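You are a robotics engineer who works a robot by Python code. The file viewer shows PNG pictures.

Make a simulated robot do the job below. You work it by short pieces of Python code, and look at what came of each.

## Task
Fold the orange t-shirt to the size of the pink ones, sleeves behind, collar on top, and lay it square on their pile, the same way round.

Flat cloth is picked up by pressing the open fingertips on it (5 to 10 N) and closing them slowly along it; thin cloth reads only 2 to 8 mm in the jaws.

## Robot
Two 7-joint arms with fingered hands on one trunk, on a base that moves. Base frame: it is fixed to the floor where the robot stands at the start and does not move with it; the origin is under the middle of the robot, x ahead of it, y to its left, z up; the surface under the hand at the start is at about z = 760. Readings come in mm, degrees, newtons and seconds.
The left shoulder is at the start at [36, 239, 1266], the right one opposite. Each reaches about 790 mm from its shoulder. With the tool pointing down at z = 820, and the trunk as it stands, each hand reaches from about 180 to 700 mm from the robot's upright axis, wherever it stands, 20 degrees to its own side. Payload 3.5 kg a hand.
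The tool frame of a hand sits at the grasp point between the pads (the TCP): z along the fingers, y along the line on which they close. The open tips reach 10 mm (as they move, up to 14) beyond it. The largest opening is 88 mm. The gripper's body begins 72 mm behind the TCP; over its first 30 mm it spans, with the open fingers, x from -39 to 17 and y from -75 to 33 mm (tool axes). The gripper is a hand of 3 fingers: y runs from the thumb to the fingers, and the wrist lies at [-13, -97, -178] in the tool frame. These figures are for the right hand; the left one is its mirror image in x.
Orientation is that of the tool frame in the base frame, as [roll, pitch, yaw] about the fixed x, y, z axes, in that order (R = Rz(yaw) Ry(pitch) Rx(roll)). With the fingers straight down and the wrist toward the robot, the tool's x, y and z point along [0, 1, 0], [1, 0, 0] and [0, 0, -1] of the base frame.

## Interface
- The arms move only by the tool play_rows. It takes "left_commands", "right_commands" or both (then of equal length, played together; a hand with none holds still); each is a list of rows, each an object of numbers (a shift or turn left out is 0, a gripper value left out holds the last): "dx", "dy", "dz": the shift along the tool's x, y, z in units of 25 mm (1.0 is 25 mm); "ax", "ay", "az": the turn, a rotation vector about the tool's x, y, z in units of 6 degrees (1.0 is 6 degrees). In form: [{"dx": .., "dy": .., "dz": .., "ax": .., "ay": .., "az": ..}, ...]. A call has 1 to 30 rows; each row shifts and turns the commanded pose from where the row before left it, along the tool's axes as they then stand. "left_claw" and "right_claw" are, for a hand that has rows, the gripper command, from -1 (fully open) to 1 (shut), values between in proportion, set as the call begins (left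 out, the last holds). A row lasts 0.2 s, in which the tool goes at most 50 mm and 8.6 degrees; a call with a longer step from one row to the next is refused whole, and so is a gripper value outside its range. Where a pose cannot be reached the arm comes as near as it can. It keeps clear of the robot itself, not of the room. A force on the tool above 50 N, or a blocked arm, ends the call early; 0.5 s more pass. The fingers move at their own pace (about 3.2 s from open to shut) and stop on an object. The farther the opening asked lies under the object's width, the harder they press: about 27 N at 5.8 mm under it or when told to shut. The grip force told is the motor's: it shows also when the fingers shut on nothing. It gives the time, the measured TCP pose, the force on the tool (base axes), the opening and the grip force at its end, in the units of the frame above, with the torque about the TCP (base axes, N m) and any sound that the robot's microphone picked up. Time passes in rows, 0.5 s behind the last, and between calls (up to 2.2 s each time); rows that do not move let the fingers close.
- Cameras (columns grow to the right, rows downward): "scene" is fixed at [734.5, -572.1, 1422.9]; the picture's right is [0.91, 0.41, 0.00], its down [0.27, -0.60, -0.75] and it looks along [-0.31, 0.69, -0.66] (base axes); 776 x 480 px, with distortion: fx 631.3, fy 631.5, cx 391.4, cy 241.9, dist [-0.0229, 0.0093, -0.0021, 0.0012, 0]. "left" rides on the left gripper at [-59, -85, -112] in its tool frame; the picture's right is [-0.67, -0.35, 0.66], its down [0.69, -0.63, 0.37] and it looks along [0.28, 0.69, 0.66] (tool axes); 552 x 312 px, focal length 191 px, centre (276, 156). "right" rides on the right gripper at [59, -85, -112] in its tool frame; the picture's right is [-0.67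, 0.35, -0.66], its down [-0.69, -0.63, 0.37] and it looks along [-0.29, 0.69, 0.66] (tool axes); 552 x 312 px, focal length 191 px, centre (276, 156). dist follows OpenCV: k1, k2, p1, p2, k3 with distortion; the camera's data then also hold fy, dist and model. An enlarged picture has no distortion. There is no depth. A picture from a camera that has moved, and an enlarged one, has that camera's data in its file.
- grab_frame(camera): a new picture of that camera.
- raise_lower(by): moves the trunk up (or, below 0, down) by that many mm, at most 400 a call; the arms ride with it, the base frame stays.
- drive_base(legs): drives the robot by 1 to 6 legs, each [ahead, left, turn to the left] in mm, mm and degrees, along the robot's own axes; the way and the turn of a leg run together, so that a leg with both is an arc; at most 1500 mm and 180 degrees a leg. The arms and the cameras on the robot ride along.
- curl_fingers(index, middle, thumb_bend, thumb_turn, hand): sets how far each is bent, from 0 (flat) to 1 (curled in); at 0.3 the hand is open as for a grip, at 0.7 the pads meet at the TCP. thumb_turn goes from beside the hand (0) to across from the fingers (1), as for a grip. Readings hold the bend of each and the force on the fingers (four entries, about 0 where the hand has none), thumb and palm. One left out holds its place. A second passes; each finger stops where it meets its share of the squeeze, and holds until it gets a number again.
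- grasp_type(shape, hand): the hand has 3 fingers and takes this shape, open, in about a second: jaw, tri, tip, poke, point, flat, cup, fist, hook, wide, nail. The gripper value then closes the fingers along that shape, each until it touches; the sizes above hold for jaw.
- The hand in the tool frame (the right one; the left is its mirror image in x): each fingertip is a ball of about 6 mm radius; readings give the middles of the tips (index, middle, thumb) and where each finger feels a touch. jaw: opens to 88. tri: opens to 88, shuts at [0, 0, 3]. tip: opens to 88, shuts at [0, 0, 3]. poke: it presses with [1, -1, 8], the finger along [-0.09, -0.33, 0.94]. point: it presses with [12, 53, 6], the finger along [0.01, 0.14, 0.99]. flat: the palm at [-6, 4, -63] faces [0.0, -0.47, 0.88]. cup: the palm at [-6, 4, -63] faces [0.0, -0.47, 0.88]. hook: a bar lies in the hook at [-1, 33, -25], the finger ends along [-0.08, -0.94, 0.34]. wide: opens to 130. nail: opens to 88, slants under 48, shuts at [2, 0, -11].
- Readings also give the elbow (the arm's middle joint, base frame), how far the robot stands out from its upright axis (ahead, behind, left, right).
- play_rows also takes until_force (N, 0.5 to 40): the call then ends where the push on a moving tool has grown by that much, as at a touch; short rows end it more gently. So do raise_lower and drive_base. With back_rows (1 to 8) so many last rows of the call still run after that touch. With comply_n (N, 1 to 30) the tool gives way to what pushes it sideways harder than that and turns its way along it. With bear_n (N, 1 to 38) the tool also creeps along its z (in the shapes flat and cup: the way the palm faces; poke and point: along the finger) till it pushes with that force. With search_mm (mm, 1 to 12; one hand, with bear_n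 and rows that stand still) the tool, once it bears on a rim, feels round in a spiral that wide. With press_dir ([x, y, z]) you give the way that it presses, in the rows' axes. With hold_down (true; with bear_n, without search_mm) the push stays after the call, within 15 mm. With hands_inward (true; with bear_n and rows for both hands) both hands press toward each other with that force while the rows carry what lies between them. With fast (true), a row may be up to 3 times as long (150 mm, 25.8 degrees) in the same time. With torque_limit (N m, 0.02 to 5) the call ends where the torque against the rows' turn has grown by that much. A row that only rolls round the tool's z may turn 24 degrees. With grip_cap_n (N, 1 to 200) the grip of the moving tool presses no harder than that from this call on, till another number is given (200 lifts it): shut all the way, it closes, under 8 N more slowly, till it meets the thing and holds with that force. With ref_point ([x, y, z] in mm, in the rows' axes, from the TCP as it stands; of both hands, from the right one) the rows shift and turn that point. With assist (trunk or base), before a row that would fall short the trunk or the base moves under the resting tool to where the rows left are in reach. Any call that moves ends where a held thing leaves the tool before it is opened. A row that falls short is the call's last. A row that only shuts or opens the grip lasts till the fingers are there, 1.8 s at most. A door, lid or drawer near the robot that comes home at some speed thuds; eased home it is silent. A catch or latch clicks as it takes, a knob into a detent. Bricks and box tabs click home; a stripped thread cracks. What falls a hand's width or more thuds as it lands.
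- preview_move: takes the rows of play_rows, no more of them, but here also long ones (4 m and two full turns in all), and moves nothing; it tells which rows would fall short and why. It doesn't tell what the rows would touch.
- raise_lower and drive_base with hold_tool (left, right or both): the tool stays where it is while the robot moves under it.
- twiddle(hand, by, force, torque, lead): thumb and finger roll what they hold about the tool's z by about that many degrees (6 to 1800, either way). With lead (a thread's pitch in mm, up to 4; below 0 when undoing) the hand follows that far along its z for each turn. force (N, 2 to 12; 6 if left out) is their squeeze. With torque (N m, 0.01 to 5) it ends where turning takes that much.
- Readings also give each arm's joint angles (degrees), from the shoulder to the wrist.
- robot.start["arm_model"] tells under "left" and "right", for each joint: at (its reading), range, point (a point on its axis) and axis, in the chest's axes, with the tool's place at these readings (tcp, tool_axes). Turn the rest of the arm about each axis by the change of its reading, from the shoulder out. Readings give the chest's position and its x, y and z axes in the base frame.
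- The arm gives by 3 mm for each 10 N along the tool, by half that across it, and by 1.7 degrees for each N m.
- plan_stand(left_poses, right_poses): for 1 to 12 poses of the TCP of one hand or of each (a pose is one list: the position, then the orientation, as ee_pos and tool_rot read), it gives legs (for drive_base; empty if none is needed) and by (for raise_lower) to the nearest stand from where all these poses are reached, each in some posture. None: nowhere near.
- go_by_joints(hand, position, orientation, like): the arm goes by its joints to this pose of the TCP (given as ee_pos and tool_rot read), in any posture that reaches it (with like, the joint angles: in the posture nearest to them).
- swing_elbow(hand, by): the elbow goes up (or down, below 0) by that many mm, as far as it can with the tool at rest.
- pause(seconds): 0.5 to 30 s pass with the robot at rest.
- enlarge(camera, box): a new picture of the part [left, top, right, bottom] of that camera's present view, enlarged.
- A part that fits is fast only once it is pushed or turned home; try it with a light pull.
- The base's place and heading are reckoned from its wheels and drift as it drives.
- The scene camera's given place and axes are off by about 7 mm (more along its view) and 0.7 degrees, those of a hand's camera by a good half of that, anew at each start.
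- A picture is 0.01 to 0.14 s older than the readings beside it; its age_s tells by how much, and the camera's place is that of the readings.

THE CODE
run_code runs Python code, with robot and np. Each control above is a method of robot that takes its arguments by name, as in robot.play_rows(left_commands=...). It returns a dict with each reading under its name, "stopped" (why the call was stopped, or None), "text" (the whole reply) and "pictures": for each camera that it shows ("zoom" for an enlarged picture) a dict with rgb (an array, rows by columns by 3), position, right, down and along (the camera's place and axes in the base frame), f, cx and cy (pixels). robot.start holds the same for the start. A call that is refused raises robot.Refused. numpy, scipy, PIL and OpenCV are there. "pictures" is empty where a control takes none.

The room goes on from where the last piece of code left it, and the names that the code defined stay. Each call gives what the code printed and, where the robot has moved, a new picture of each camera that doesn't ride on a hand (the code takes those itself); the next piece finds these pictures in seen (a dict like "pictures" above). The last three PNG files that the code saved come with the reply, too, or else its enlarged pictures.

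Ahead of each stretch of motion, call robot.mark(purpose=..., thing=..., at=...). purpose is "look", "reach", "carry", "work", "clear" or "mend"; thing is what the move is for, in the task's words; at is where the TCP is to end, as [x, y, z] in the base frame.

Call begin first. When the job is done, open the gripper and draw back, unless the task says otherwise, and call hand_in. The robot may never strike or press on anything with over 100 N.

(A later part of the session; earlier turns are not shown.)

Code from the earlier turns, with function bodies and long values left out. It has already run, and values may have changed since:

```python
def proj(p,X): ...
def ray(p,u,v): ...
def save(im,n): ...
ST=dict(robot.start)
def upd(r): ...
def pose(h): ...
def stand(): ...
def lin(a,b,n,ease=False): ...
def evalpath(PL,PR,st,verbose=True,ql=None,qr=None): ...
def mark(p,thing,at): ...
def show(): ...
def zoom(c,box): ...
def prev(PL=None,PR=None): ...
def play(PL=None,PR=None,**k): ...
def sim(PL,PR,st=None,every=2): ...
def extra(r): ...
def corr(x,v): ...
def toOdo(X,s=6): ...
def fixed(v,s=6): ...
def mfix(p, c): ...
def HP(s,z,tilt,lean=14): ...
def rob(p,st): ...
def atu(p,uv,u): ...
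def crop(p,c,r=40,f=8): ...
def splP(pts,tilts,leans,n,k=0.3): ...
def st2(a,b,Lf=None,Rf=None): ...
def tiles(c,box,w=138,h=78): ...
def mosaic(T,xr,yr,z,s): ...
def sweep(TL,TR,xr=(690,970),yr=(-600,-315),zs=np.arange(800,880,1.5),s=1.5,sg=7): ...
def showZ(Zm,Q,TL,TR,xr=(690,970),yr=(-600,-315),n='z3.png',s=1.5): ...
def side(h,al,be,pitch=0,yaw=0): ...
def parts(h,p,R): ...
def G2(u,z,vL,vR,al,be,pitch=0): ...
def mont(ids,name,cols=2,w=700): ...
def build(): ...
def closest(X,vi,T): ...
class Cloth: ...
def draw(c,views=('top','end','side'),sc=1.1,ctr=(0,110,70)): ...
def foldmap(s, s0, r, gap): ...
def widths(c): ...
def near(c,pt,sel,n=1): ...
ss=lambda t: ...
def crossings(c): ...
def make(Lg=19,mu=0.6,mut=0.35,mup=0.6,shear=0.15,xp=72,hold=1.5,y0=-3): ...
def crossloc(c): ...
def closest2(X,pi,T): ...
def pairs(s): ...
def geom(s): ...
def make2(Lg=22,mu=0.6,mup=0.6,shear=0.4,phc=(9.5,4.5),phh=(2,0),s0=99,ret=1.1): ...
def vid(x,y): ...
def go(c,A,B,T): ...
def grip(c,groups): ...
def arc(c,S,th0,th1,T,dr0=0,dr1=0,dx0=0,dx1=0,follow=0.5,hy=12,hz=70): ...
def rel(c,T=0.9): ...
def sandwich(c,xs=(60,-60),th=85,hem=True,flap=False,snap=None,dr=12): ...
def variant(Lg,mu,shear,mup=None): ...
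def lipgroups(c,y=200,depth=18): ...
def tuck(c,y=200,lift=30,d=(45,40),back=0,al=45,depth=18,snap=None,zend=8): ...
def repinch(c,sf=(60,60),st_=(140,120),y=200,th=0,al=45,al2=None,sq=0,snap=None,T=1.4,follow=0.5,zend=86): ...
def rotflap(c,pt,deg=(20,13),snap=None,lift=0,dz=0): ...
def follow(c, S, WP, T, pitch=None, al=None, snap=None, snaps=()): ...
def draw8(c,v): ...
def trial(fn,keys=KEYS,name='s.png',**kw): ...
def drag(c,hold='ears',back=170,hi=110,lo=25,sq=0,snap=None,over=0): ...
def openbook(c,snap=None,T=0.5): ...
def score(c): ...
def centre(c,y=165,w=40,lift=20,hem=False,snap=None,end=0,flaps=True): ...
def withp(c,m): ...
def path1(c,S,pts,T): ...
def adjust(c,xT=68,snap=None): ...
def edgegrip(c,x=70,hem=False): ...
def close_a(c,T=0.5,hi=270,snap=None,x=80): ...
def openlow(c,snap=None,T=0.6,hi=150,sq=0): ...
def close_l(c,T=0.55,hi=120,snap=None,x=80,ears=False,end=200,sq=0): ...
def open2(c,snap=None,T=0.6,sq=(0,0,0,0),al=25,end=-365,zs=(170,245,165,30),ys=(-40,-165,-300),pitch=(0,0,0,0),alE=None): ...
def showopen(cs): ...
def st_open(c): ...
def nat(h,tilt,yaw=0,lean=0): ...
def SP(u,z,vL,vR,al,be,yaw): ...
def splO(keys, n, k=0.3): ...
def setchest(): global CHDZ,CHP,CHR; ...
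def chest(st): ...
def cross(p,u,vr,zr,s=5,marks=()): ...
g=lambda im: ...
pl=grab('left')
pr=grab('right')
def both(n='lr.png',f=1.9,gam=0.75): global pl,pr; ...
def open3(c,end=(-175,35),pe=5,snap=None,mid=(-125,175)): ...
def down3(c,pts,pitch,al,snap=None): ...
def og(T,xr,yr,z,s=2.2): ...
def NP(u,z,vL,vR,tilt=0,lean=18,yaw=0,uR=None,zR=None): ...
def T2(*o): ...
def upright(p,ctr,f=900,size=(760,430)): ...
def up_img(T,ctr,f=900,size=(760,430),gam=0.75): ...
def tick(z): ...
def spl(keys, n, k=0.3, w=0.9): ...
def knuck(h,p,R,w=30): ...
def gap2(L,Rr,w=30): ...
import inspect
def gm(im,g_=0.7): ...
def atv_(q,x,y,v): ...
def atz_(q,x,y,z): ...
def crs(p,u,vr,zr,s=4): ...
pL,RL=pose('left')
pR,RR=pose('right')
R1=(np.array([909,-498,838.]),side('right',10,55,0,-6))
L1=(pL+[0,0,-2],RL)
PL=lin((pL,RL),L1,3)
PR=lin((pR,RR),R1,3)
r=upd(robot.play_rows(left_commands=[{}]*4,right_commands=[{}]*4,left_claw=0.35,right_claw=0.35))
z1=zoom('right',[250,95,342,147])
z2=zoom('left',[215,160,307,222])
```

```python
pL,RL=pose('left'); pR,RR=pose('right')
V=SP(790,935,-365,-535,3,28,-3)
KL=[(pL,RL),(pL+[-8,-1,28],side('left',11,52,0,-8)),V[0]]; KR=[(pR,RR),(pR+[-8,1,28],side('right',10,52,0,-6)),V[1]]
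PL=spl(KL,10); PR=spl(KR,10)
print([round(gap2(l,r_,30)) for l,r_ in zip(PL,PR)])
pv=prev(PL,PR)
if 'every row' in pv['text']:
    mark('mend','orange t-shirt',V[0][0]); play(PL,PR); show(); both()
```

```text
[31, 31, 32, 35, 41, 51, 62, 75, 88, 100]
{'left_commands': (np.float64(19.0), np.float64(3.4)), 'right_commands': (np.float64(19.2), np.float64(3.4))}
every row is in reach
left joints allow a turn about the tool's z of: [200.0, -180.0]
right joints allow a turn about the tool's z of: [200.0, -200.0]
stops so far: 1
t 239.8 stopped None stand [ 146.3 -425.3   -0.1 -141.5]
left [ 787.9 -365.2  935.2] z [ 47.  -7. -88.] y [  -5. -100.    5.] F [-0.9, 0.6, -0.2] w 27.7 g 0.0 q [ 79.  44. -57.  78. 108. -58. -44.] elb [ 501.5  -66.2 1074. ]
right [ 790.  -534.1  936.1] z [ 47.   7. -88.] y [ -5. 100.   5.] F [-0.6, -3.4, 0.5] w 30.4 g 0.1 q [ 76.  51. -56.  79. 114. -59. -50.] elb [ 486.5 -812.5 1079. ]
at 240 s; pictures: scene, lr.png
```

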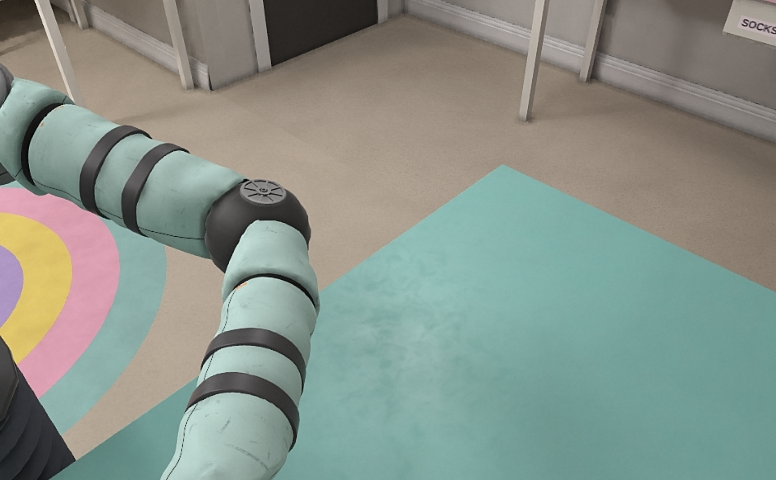

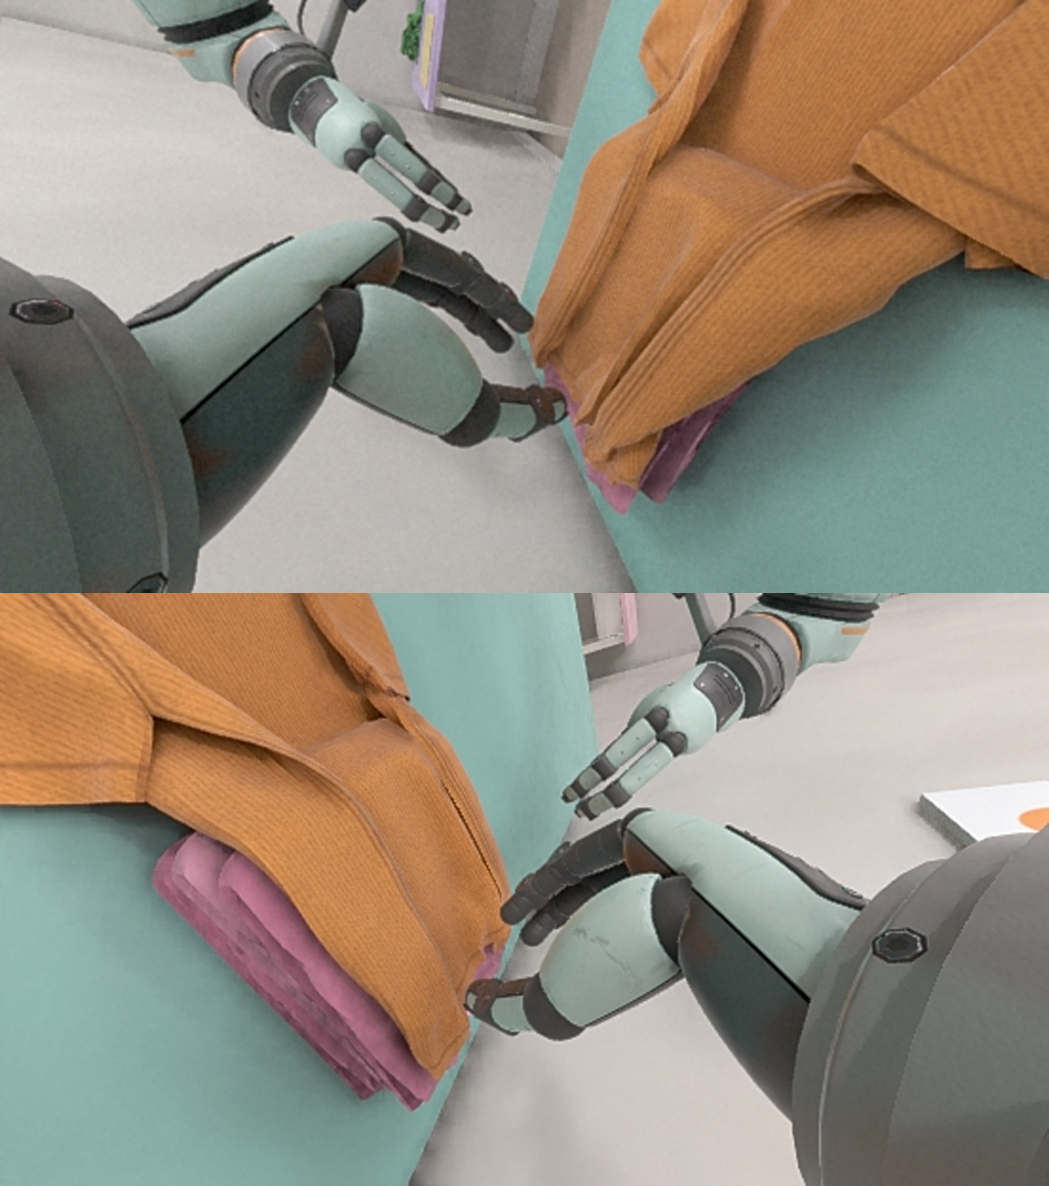

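```python
TL=tiles('left',[250,0,552,312]); TR=tiles('right',[0,0,302,312]); TL240,TR240=TL,TR
print(TL[0]['position'],TR[0]['position'])
a1=og(TL,(560,990),(-640,-280),828,1.8); a2=og(TR,(560,990),(-640,-280),828,1.8)
save(np.hstack([a1,a2]),'o.png')
qa=up_img(TL,np.array([830,-430,830.]),750,(1000,480)); qb=up_img(TR,np.array([830,-460,830.]),750,(1000,480))
ZF=[qa,qb]; save(np.vstack([tick(qa),tick(qb)]),'u.png')
```

```text
[ 686.3 -272.8  998.5] [ 693.8 -628.2 1006.1]
at 240 s; pictures: o.png, u.png
```

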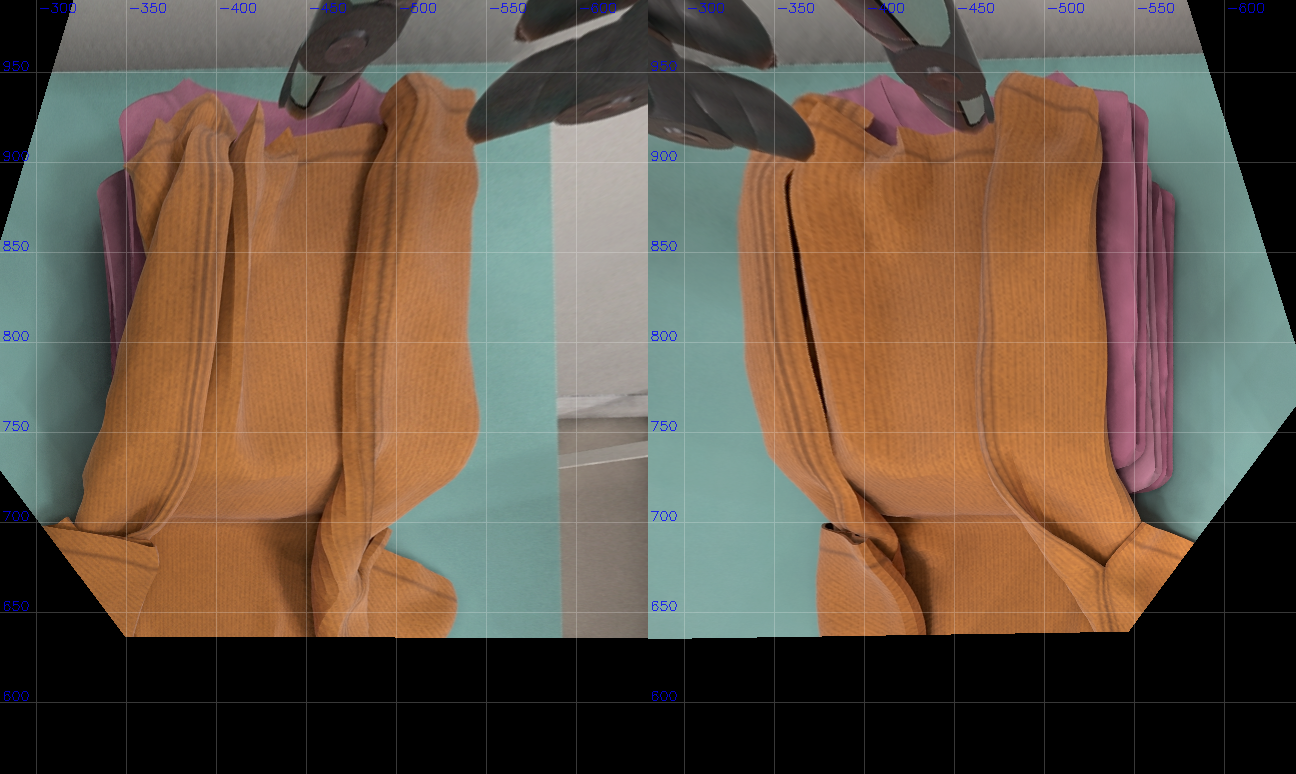

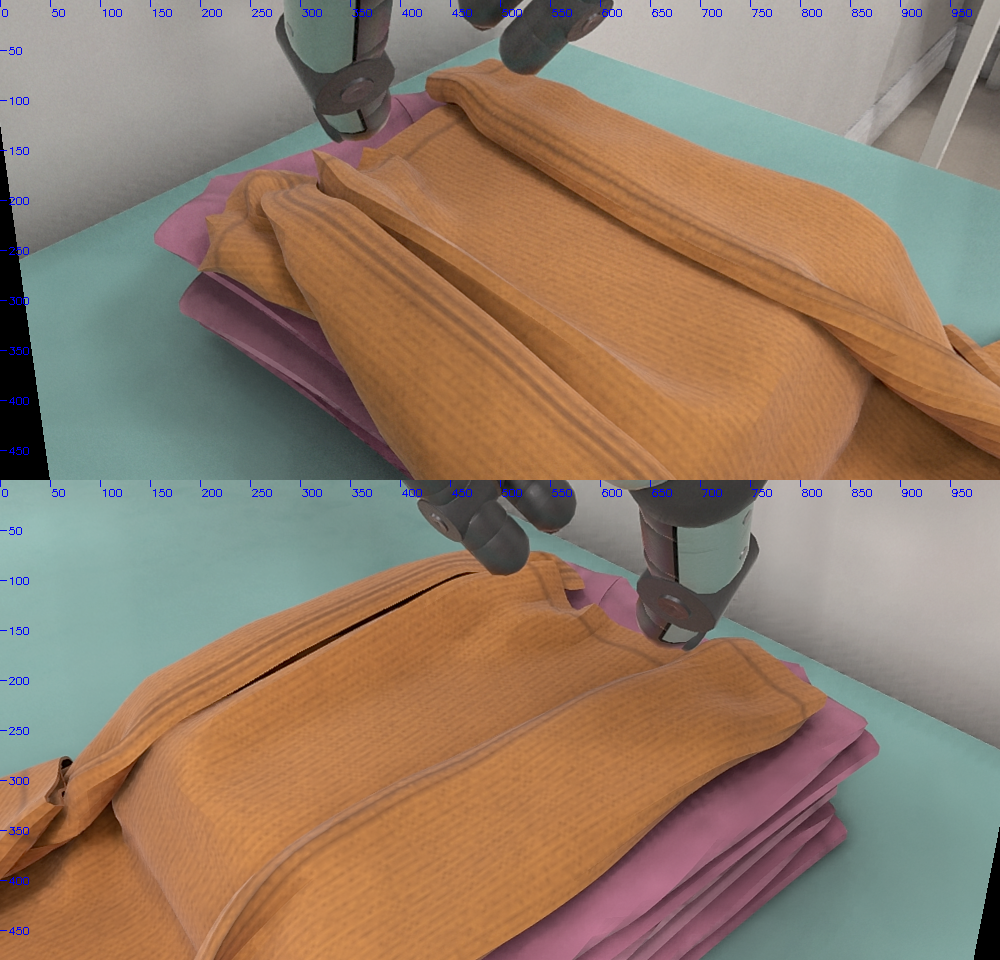

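```python
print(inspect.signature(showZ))
res=sweep(TL,TR,xr=(640,960),yr=(-580,-300),zs=np.arange(765,870,1.5))
print(type(res), [getattr(x,'shape',None) for x in res] if isinstance(res,tuple) else res.shape)
```

```text
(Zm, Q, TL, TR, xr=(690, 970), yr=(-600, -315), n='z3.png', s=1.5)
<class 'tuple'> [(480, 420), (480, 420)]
at 240 s; pictures: none, as the robot has not moved
```

```python
Zm,Q=res
showZ(Zm,Q,TL,TR,xr=(640,960),yr=(-580,-300))
print('v   ',list(range(-330,-561,-15)))
for u in range(940,660,-20):
    r_=int((960-u)*1.5); print(u,' '.join(('%4d'%Zm[r_,int((-300-v)*1.5)] if Q[r_,int((-300-v)*1.5)]>0.5 else '   .') for v in range(-330,-561,-15)))
```

```text
-335 -355 -375 -395 -415 -435 -455 -475 -495 -515 -535 -555 -575
930  807  816  780  810  772  774    .    .    .  799  790  780  781
910  766  814  786  817  768  840  831  810  846  798  795  778  780
890  814  787  804  790  825  834  834  835  798  798  793  778  810
870  783  831  843  817  765  795  795  835  793  793  778  777  810
850  823  831    .  858  831  796  790  804  789  790  831  783  810
830  819  820    .  847  771  822  820  841  858  789  784  781  834
810  829  804  858  846  771  822  823  771  858  787  784  774  834
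790  829  849    .    .  772  822  822  832  855  787  789  777  834
770  825    .  865    .  771  822  822  826  828  787  775  777  834
750    .    .    .  844  835  837  819  837  823  787  766  777  808
730    .    .    .    .  825  829    .    .    .  792  765  802    .
710    .    .    .  799  778  775  822  868  858    .    .  805    .
v    [-330, -345, -360, -375, -390, -405, -420, -435, -450, -465, -480, -495, -510, -525, -540, -555]
940    .    .    .    .    .    .    .    .    .    .    .    .    .    .    .    .
920    .    .    .    .    .    .    .    .    .    .    .    .    .    .    .    .
900    .    .    .    .    .    .    .    .    .    .    .    .    .    .    .    .
880    .    .    .    .    .    .    .    .    .    .    .    .    .    .    .    .
860    .    .    .    .    .    .    .    .    .    .    .    .    .    .    .    .
840    .    .    .    .    .    .    .    .    .    .    .    .    .    .    .    .
820    .    .    .    .    .    .    .    .    .    .    .    .    .    .    .    .
800    .    .    .    .    .    .    .    .    .    .    .    .    .    .    .    .
780    .    .    .    .    .    .    .    .    .    .    .    .    .    .    .    .
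760    .    .    .    .    .    .    .    .    .    .    .    .    .    .    .    .
740    .    .    .    .    .    .    .    .    .    .    .    .    .    .    .    .
720    .    .    .    .    .    .    .    .    .    .    .    .    .    .    .    .
700    .    .    .    .    .    .    .    .    .    .    .    .    .    .    .    .
680    .    .    .    .    .    .    .    .    .    .    .    .    .    .    .    .
at 240 s; pictures: z3.png
```

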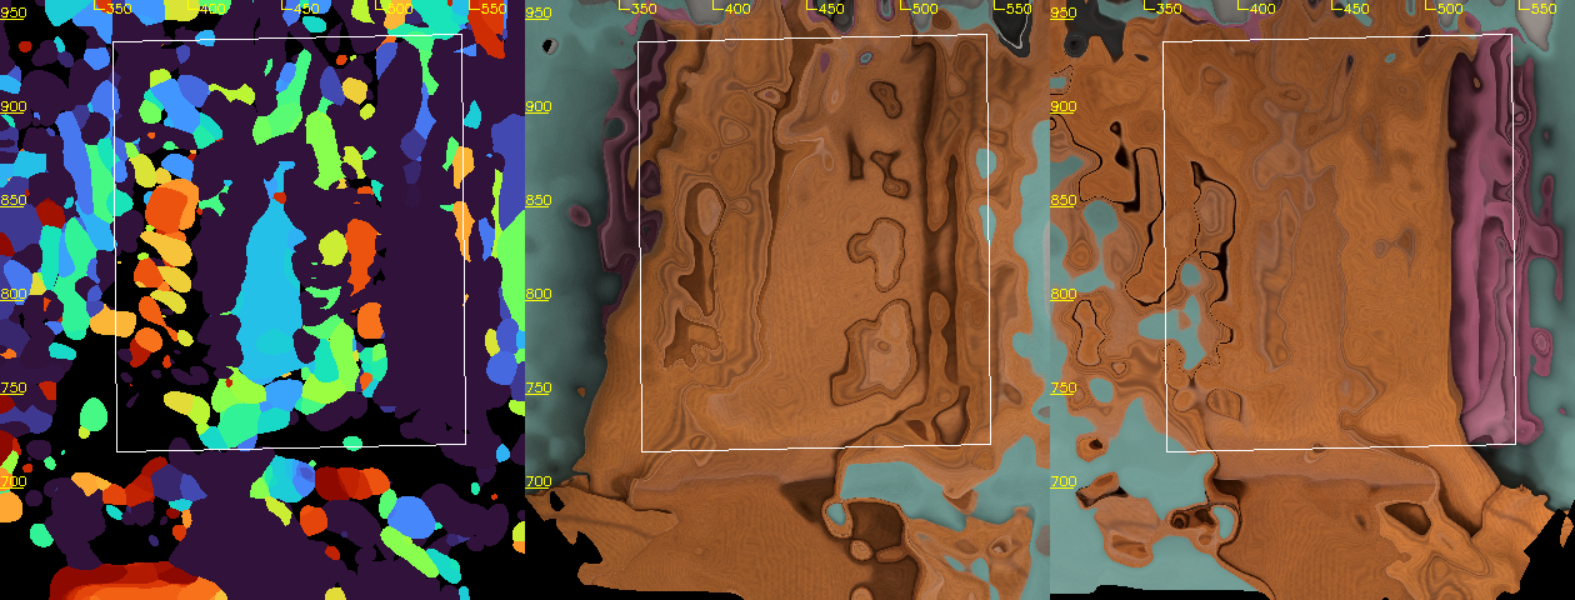

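```python
pL,RL=pose('left'); pR,RR=pose('right')
V=SP(640,935,-345,-570,-3,12,0)
PL=spl([(pL,RL),V[0]],7); PR=spl([(pR,RR),V[1]],7)
pv=prev(PL,PR); sim(PL,PR,every=3)
if 'every row' in pv['text']:
    mark('mend','orange t-shirt',V[0][0]); play(PL,PR); show(); both()
```

```text
{'left_commands': (np.float64(24.5), np.float64(2.9)), 'right_commands': (np.float64(25.3), np.float64(2.8))}
every row is in reach
L [ 79  51 -60  92 108 -61 -29] 0.0 elb [ 492  -36 1089] | R [ 76  59 -59  93 115 -61 -37] 0.0 elb [ 468 -847 1095] gap 119
L [ 81  58 -64 106 110 -64 -15] 0.0 elb [ 478  -12 1108] | R [ 76  68 -61 107 117 -64 -26] 0.0 elb [ 443 -876 1117] gap 138
left joints allow a turn about the tool's z of: [230.0, -110.0]
right joints allow a turn about the tool's z of: [120.0, -230.0]
stops so far: 1
t 241.8 stopped None stand [ 146.3 -425.3   -0.1 -142.1]
left [ 640.1 -345.3  935.2] z [ 21.   5. -98.] y [   0. -100.   -5.] F [-1.3, 0.8, -1.5] w 27.7 g 0.1 q [ 81.  60. -64. 109. 110. -65. -11.] elb [ 470.7   -6.  1115. ]
right [ 639.7 -569.8  935.1] z [ 21.  -5. -98.] y [ -1. 100.  -5.] F [-0.5, -4.4, 2.1] w 30.4 g 0.0 q [ 76.  69. -61. 111. 118. -66. -22.] elb [ 433.9 -883.  1119. ]
at 242 s; pictures: scene, lr.png
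```

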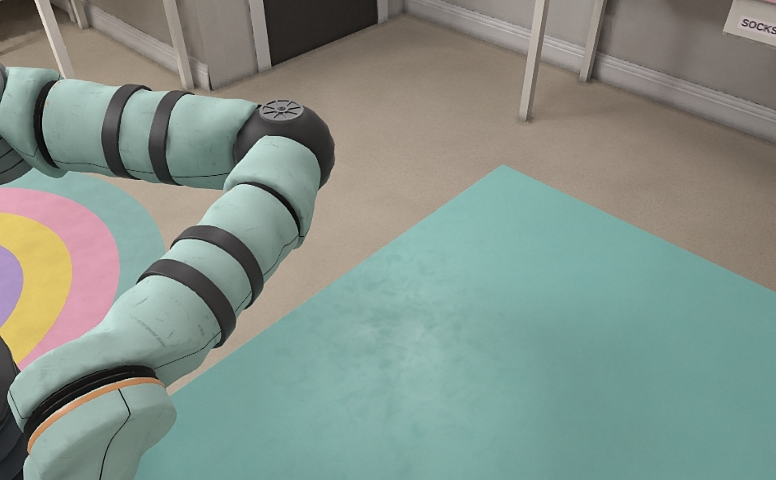

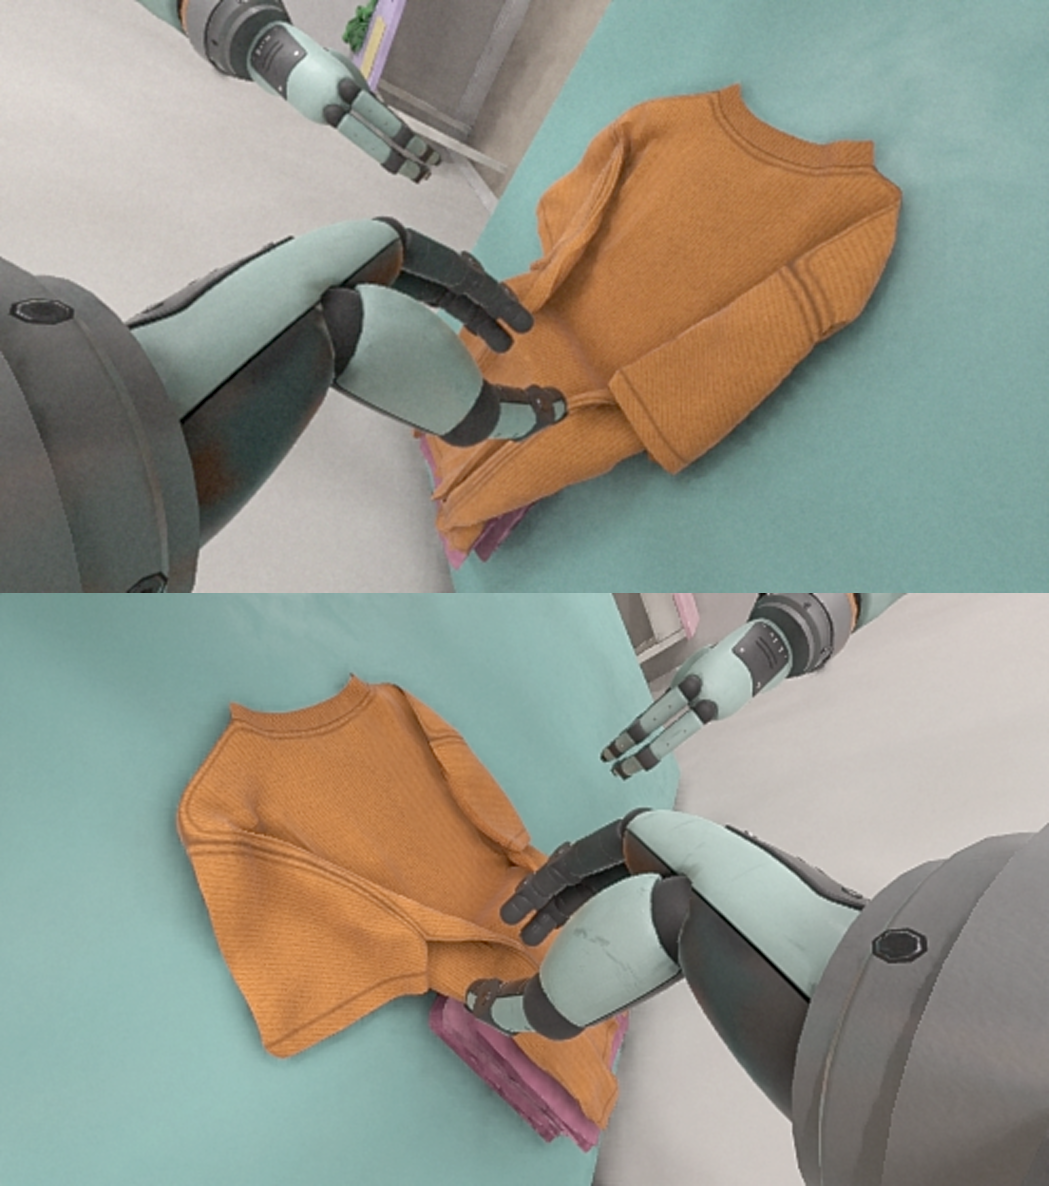

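```python
TL=tiles('left',[200,20,500,312]); TR=tiles('right',[70,20,360,312]); TL242,TR242=TL,TR
print(TL[0]['position'],TR[0]['position'])
a1=og(TL,(420,800),(-680,-280),780,1.9); a2=og(TR,(420,800),(-680,-280),780,1.9)
save(np.hstack([a1,a2]),'o.png')
qa=up_img(TL,np.array([600,-430,780.]),750,(1000,640)); qb=up_img(TR,np.array([600,-490,780.]),750,(1000,640))
ZF=[qa,qb]; save(np.vstack([tick(qa),tick(qb)]),'u.png')
```

```text
[ 556.4 -266.2 1033.5] [ 564.1 -650.3 1039.2]
at 242 s; pictures: o.png, u.png
```

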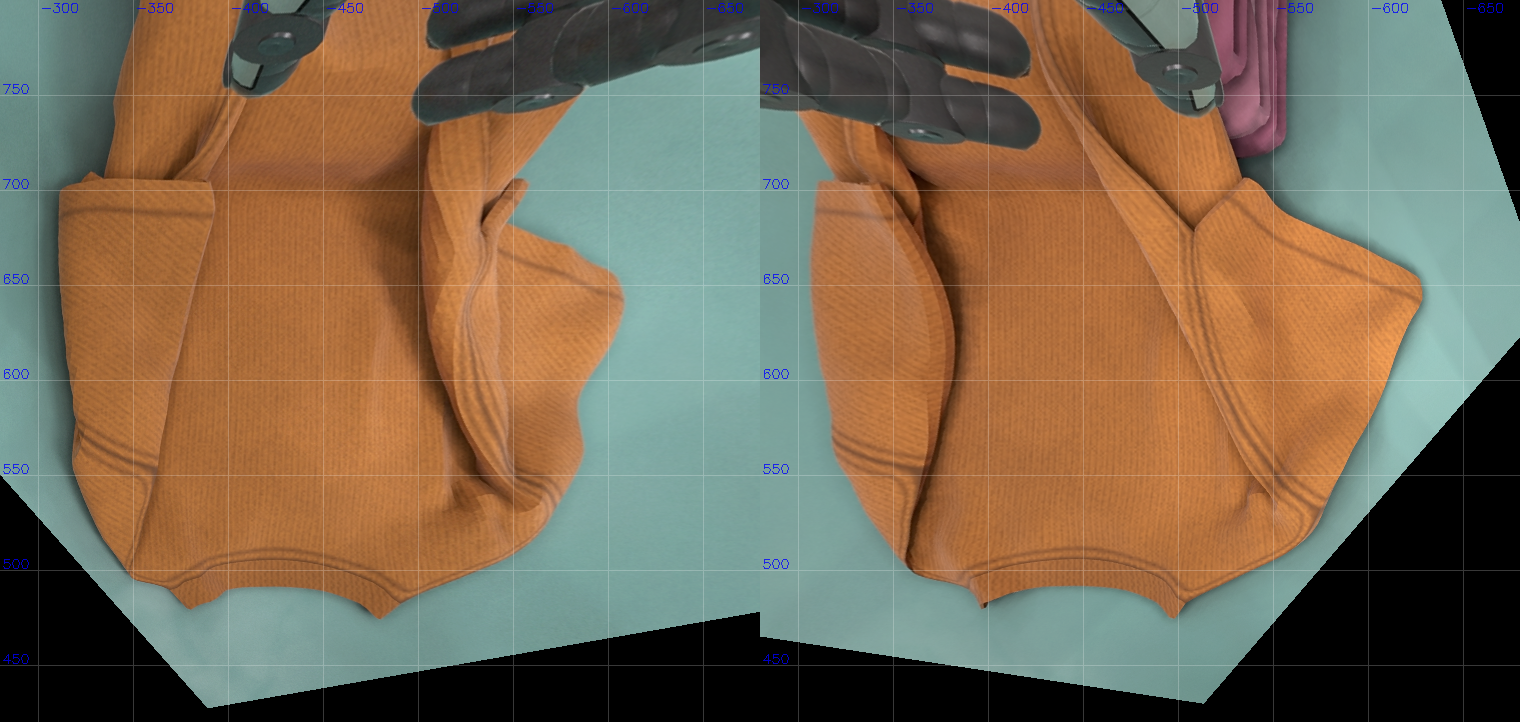

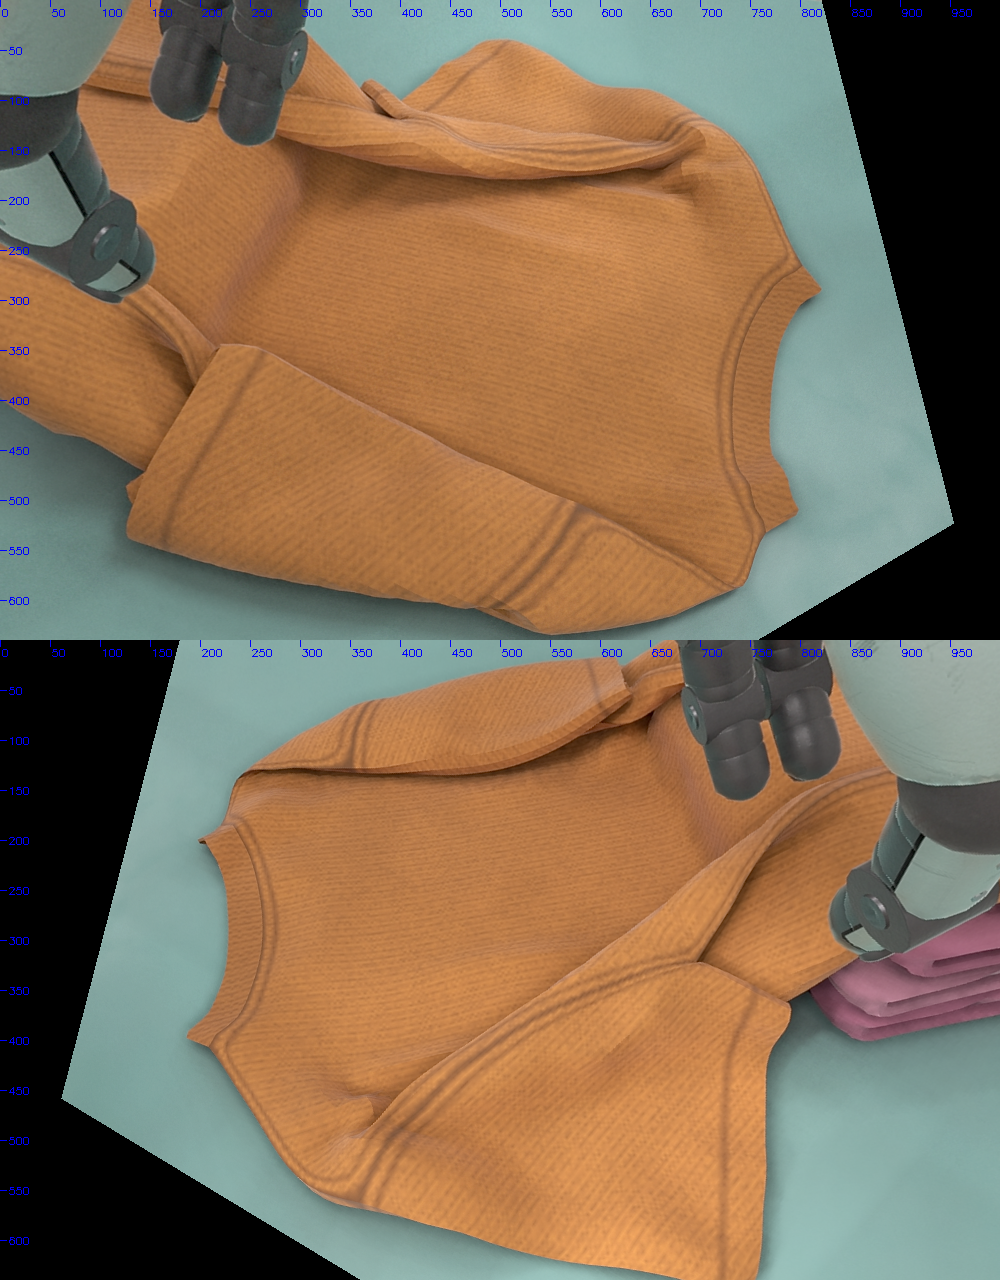

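```python
for n_,o in dict(Lcuff=((0,220,345),(1,622,35)),Lcuffhem=((0,258,348),(1,600,80)),Lsh=((0,580,503),(1,355,128)),Lfold=((0,742,585),(1,240,135)),LcollarTip=((0,797,511),(1,200,200)),RcollarTip=((0,821,289),(1,187,396)),Rarmpit=((0,405,118),(1,697,322)),Rcuffund=((0,366,82),(1,790,370)),Rsh=((0,690,115),(1,365,568))).items():
    print(n_,*T2(*o))
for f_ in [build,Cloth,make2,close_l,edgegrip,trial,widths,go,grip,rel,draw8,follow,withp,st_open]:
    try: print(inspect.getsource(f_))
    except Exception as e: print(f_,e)
```

```text
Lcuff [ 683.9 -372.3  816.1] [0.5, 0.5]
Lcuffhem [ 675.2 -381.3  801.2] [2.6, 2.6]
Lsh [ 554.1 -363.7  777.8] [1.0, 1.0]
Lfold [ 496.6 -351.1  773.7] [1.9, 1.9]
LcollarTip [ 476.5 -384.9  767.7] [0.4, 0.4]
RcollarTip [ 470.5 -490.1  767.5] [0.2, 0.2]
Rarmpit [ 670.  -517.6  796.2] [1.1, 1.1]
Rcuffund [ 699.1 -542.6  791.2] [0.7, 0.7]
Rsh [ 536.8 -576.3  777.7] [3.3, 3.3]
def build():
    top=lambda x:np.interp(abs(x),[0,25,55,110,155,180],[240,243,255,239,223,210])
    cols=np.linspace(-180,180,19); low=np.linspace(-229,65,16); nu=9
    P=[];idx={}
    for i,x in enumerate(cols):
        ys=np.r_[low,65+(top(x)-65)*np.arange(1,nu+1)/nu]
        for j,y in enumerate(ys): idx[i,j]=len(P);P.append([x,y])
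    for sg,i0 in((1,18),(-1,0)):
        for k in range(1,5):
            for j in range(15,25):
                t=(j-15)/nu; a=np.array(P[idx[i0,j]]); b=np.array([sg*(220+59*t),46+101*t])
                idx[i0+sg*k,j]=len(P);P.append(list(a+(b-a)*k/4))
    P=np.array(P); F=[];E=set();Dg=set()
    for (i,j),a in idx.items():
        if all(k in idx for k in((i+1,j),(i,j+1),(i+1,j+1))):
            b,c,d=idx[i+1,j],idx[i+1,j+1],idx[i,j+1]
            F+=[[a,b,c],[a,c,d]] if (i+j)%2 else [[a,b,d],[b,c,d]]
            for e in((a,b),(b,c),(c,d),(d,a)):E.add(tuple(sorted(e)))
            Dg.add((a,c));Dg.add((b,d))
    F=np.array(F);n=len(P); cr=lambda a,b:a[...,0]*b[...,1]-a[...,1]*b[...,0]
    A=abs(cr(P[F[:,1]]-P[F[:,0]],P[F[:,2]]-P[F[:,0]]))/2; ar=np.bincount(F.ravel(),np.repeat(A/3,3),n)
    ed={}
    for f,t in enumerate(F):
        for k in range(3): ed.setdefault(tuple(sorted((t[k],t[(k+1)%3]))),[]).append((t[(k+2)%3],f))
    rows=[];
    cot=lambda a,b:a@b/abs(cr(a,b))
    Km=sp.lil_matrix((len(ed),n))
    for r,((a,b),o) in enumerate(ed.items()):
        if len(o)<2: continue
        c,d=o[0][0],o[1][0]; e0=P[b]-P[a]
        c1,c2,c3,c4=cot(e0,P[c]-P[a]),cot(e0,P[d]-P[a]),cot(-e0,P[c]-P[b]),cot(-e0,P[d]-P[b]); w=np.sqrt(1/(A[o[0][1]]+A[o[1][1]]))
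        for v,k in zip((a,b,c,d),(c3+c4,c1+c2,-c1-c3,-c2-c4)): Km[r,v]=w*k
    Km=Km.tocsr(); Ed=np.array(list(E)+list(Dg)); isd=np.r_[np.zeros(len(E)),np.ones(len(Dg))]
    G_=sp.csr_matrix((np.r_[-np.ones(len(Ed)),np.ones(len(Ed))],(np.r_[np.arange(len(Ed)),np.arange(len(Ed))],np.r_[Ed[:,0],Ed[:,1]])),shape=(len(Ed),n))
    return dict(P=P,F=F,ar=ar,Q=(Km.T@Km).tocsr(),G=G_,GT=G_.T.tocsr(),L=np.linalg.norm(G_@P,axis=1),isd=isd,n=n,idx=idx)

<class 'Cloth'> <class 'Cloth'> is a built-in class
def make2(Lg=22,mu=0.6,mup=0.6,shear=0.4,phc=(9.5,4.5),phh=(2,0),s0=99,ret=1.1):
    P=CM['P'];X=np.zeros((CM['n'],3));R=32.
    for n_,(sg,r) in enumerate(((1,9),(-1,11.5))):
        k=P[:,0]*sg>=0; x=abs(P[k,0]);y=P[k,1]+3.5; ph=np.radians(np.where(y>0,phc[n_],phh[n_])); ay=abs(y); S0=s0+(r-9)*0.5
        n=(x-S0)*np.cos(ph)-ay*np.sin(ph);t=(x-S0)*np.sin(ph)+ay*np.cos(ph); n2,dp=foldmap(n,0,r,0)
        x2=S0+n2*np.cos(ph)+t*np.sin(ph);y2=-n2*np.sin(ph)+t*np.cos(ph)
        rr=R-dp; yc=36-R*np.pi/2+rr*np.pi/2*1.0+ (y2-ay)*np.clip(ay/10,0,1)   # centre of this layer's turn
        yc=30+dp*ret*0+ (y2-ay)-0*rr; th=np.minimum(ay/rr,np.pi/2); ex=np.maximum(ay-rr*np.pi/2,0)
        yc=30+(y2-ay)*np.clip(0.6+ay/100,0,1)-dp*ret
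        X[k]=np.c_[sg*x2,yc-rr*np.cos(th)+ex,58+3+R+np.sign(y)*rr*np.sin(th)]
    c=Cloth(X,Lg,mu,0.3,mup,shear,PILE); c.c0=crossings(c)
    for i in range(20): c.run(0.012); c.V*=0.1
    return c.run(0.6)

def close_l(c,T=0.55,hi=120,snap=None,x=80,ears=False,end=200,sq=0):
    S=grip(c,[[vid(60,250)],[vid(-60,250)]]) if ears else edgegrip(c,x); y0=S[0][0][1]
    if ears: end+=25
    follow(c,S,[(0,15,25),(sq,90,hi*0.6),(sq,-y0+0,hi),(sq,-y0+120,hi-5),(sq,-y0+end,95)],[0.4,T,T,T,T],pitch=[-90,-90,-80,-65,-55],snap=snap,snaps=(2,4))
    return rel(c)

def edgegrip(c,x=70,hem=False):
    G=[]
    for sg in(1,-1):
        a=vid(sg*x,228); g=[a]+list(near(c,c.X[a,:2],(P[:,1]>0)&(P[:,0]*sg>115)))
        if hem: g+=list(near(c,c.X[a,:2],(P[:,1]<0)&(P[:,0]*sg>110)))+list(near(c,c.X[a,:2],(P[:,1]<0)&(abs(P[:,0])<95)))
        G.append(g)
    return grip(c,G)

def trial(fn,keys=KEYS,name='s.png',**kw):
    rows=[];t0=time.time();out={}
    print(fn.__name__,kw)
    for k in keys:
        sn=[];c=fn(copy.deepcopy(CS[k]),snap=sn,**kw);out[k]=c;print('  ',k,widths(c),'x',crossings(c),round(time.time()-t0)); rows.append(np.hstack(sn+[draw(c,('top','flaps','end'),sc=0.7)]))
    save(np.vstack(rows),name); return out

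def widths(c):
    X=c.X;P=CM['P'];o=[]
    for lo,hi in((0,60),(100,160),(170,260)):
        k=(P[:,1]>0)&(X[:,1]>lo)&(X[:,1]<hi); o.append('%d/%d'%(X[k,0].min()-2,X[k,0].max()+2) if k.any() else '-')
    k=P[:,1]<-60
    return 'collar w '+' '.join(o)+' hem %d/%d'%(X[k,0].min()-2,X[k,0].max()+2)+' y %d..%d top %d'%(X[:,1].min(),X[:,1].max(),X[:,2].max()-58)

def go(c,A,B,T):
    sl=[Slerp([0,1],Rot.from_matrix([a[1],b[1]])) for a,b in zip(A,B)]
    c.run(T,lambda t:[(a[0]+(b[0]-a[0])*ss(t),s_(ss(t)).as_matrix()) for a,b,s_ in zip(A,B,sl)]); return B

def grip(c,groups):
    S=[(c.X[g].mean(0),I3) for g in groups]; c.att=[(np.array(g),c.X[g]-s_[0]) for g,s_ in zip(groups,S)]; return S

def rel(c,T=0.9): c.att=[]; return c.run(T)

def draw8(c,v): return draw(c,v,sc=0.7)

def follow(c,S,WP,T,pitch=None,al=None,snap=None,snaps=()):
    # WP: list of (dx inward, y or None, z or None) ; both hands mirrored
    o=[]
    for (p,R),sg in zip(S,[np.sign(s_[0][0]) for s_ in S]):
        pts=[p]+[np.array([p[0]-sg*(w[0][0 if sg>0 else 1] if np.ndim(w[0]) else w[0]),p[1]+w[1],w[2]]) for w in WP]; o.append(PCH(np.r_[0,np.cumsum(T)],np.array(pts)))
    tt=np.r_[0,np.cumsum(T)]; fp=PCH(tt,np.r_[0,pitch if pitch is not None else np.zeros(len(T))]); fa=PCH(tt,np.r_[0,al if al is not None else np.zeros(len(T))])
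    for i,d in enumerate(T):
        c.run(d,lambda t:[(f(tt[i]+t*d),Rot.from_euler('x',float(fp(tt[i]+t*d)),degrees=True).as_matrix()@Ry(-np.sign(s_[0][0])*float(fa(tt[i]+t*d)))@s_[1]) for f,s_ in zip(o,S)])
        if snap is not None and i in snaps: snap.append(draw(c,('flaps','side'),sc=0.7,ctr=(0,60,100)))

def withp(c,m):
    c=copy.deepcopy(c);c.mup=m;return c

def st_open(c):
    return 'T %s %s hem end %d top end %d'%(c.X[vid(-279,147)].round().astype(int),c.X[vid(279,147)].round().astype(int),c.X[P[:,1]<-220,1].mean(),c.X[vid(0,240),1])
at 242 s; pictures: none, as the robot has not moved
```

```python
c_=np.array([675,-372,805.])
def zat(cam,X,w=92,h=52):
    p_=pl if cam=='left' else pr
    x,y=proj(p_,np.array(X,float)); x=np.clip(x,w/2,552-w/2); y=np.clip(y,h/2,312-h/2); return mfix(zoom(cam,[x-w/2,y-h/2,x+w/2,y+h/2]),cam[0])
qa=up_img(TL,c_,1900,(700,460)); qb=up_img(TR,c_,2400,(700,460))
qc=up_img(TR240,c_,2400,(700,460)); qd=up_img(TL240,c_,1400,(700,460))
ZF=[qa,qb,qc,qd]; save(np.vstack([np.hstack([tick(qa),tick(qb)]),np.hstack([tick(qd),tick(qc)])]),'u.png')
```

```text
at 242 s; pictures: u.png
```

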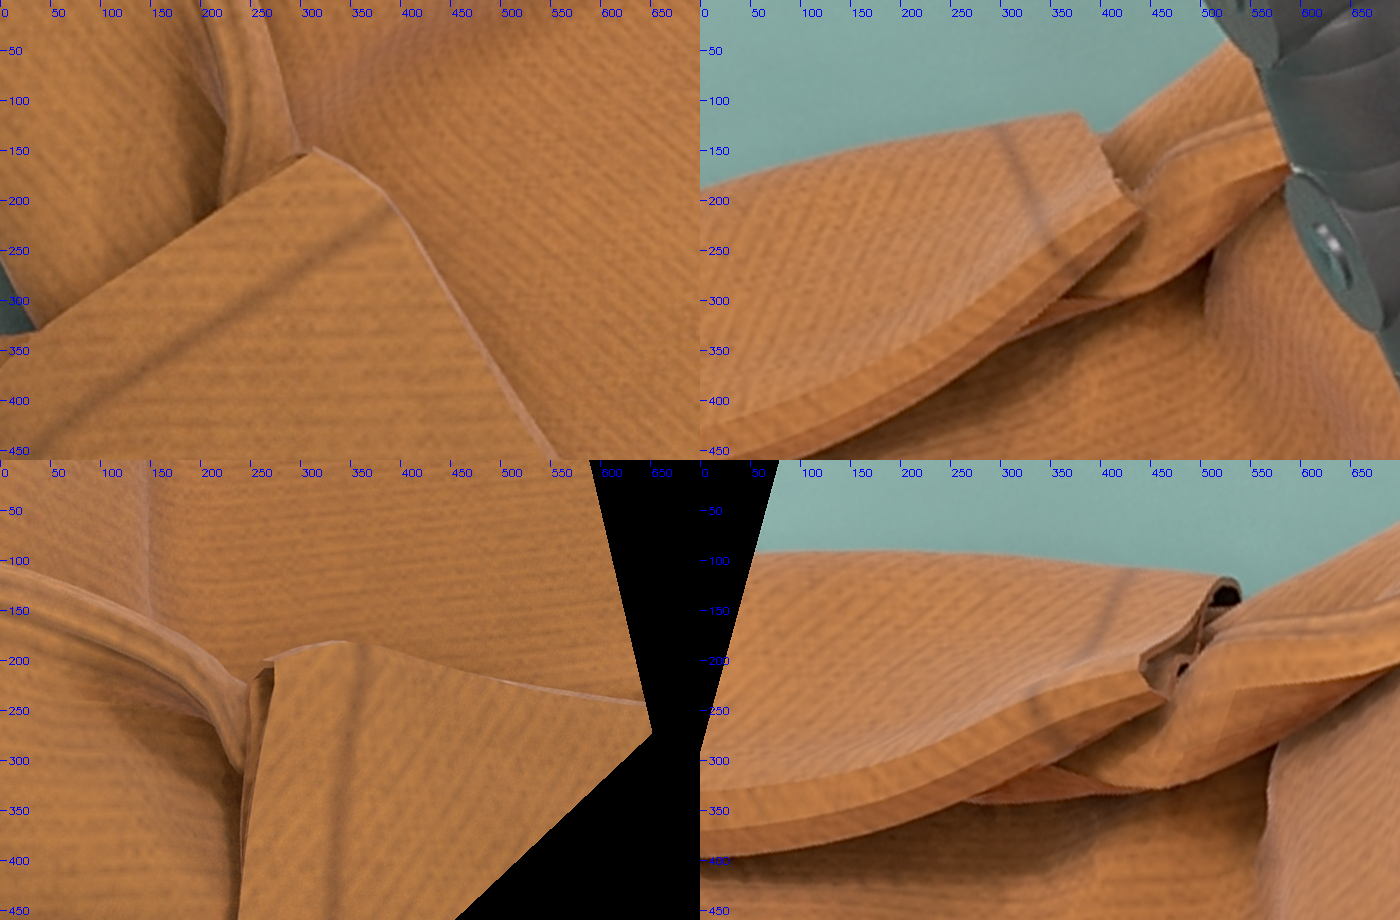

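```python
print('corner',*T2((0,314,148),(1,420,192),(2,440,195),(3,273,200)))
print('hemline edge',*T2((0,393,200),(1,345,250),(2,332,230),(3,360,183)))
print('hem outer',*T2((0,45,445),(1,300,125),(2,432,108)))
def epi(i,x,y,j,zs):
    q=ZF[i]; d=ray(q,x,y); o=[]
    for z_ in zs:
        X=q['position']+d*(z_-q['position'][2])/d[2]; o.append((X.round(0).tolist(),proj(ZF[j],X).round(0).tolist()))
    return o
for xy in[(440,280),(490,360),(550,455)]:
    print(xy); [print('   ',e) for e in epi(0,*xy,1,(790,795,800,805,810))]
print('flap edge'); [print('   ',e) for e in epi(0,290,130,1,(790,795,800,805,810))]
print('flap edge under', [atv_(qc,450,328,v) for v in(-375,-385,-395)],[atv_(qc,270,340,v) for v in(-375,-385,-395)])
```

```text
corner [ 686.3 -374.5  812.2] [0.5, 0.9, 1.3, 0.3]
hemline edge [ 672.5 -378.3  808.3] [0.6, 1.7, 1.3, 0.2]
hem outer [ 684.6 -321.1  789.4] [0.4, 1.0, 0.7]
(440, 280)
    ([667.0, -383.0, 790.0], [327.0, 357.0])
    ([664.0, -381.0, 795.0], [308.0, 327.0])
    ([662.0, -378.0, 800.0], [288.0, 297.0])
    ([660.0, -376.0, 805.0], [269.0, 266.0])
    ([658.0, -373.0, 810.0], [249.0, 236.0])
(490, 360)
    ([651.0, -379.0, 790.0], [226.0, 364.0])
    ([649.0, -376.0, 795.0], [208.0, 334.0])
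    ([647.0, -374.0, 800.0], [191.0, 304.0])
    ([645.0, -372.0, 805.0], [172.0, 273.0])
    ([643.0, -370.0, 810.0], [154.0, 242.0])
(550, 455)
    ([634.0, -374.0, 790.0], [113.0, 373.0])
    ([632.0, -372.0, 795.0], [97.0, 343.0])
    ([631.0, -370.0, 800.0], [80.0, 312.0])
    ([629.0, -368.0, 805.0], [64.0, 281.0])
    ([628.0, -365.0, 810.0], [48.0, 250.0])
flap edge
    ([704.0, -385.0, 790.0], [546.0, 307.0])
    ([701.0, -382.0, 795.0], [524.0, 279.0])
    ([698.0, -380.0, 800.0], [501.0, 250.0])
    ([695.0, -378.0, 805.0], [479.0, 221.0])
    ([692.0, -375.0, 810.0], [456.0, 192.0])
flap edge under [array([ 689., -375.,  791.]), array([ 689., -385.,  799.]), array([ 689., -395.,  808.])] [array([ 664., -375.,  787.]), array([ 665., -385.,  796.]), array([ 666., -395.,  804.])]
at 242 s; pictures: none, as the robot has not moved
```

```python
RLg=side('left',-10,10,0,3); gL=np.array([656,-355,796.])-RLg@[0,-20.5,2.5]
RRg=side('right',0,5,0,-19); gR=np.array([648,-621,772.])-RRg@[0,-21,2.5]
print(gL.round(1),gR.round(1),[(gL+RLg@t).round(1) for t in([-5,20.5,3],[9,20.5,3])],[(gR+RRg@t).round(1) for t in([5,20.5,3],[-9,20.5,3])])
pL,RL=pose('left'); pR,RR=pose('right')
PL=spl([(pL,RL),(gL+[0,0,28],RLg)],8); PR=spl([(pR,RR),(gR+[0,0,45],RRg)],8)
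pv=prev(PL,PR); sim(PL,PR,every=4)
for L in [(gL,RLg),(np.array([620,-430,840.]),side('left',-20,8,0,-20)),(np.array([573,-490,792.]),side('left',-28,8,0,-45))]:
    evalpath([L],[PR[-1]],stand(),True,ST['left_joint angles'],ST['right_joint angles']); print({k:v.round(0) for k,v in parts('left',*L).items()})
for R_ in [(gR,RRg),(np.array([600,-480,880.]),side('right',-15,5,0,-10)),(np.array([585,-375,800.]),side('right',-30,5,0,-5))]:
    evalpath([(np.array([560,-230,930.]),side('left',0,10,0,0))],[R_],stand(),True,ST['left_joint angles'],ST['right_joint angles']); print({k:v.round(0) for k,v in parts('right',*R_).items()})
```

```text
[ 656.6 -375.6  794.9] [ 641.  -601.2  774.5] [array([ 653.3, -395.3,  787.5]), array([ 667.1, -395. ,  789.9])] [array([ 629.8, -583.4,  771.1]), array([ 643. , -578.8,  772.3])]
{'left_commands': (np.float64(16.8), np.float64(1.2)), 'right_commands': (np.float64(17.1), np.float64(2.9))}
every row is in reach
L [ 79  52 -69 104 102 -64  -9] 0.0 elb [ 489  -32 1086] | R [ 68  65 -60 102 126 -70 -41] 0.0 elb [ 438 -878 1081] gap 142
L [ 77  45 -73  96  96 -63  -7] 0.0 elb [ 500  -62 1059] | R [ 63  59 -60  90 133 -78 -57] 0.0 elb [ 442 -863 1045] gap 141
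L [ 74  43 -73  94  93 -61  -9] 0.0 elb [ 497  -66 1041] | R [ 63  59 -59  90 133 -78 -56] 0.0 elb [ 442 -863 1043] gap 143
{'cam': array([ 576., -313.,  908.]), 'camback': array([ 563., -298.,  929.]), 'wrist': array([ 635., -312.,  987.]), 'thumbroot': array([ 643., -328.,  868.])}
L [ 86  34 -77  93 107 -77 -17] 0.0 elb [ 526 -128 1080] | R [ 63  59 -59  90 133 -78 -56] 0.0 elb [ 442 -863 1043] gap 85
{'cam': array([ 566., -363.,  966.]), 'camback': array([ 559., -347.,  990.]), 'wrist': array([ 619., -398., 1041.]), 'thumbroot': array([ 623., -395.,  921.])}
L [ 86  19 -83  88 103 -81 -29] 0.0 elb [ 527 -201 1054] | R [ 63  59 -59  90 133 -78 -56] 0.0 elb [ 442 -863 1043] gap 56
{'cam': array([ 540., -419.,  923.]), 'camback': array([ 538., -404.,  948.]), 'wrist': array([ 566., -480.,  995.]), 'thumbroot': array([ 583., -468.,  877.])}
L [ 67  87 -59 127 123 -55 -30] 0.0 elb [ 360   86 1145] | R [ 59  55 -60  85 130 -76 -61] 0.0 elb [ 440 -853 1018] gap 334
{'cam': array([ 604., -704.,  881.]), 'camback': array([ 600., -726.,  900.]), 'wrist': array([ 670., -694.,  953.]), 'thumbroot': array([ 655., -660.,  839.])}
L [ 67  87 -59 127 123 -55 -30] 0.0 elb [ 360   86 1145] | R [ 84  49 -73 107 112 -75  -8] 0.0 elb [ 503 -794 1103] gap 169
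{'cam': array([ 542., -546., 1005.]), 'camback': array([ 534., -562., 1028.]), 'wrist': array([ 606., -527., 1077.]), 'thumbroot': array([ 602., -522.,  958.])}
L [ 67  87 -59 127 123 -55 -30] 0.0 elb [ 360   86 1145] | R [ 90  20 -85  86 102 -82  12] 0.0 elb [ 531 -644 1073] gap 48
{'cam': array([ 519., -401.,  935.]), 'camback': array([ 509., -410.,  961.]), 'wrist': array([ 582., -370., 1003.]), 'thumbroot': array([ 581., -395.,  886.])}
at 242 s; pictures: scene
```

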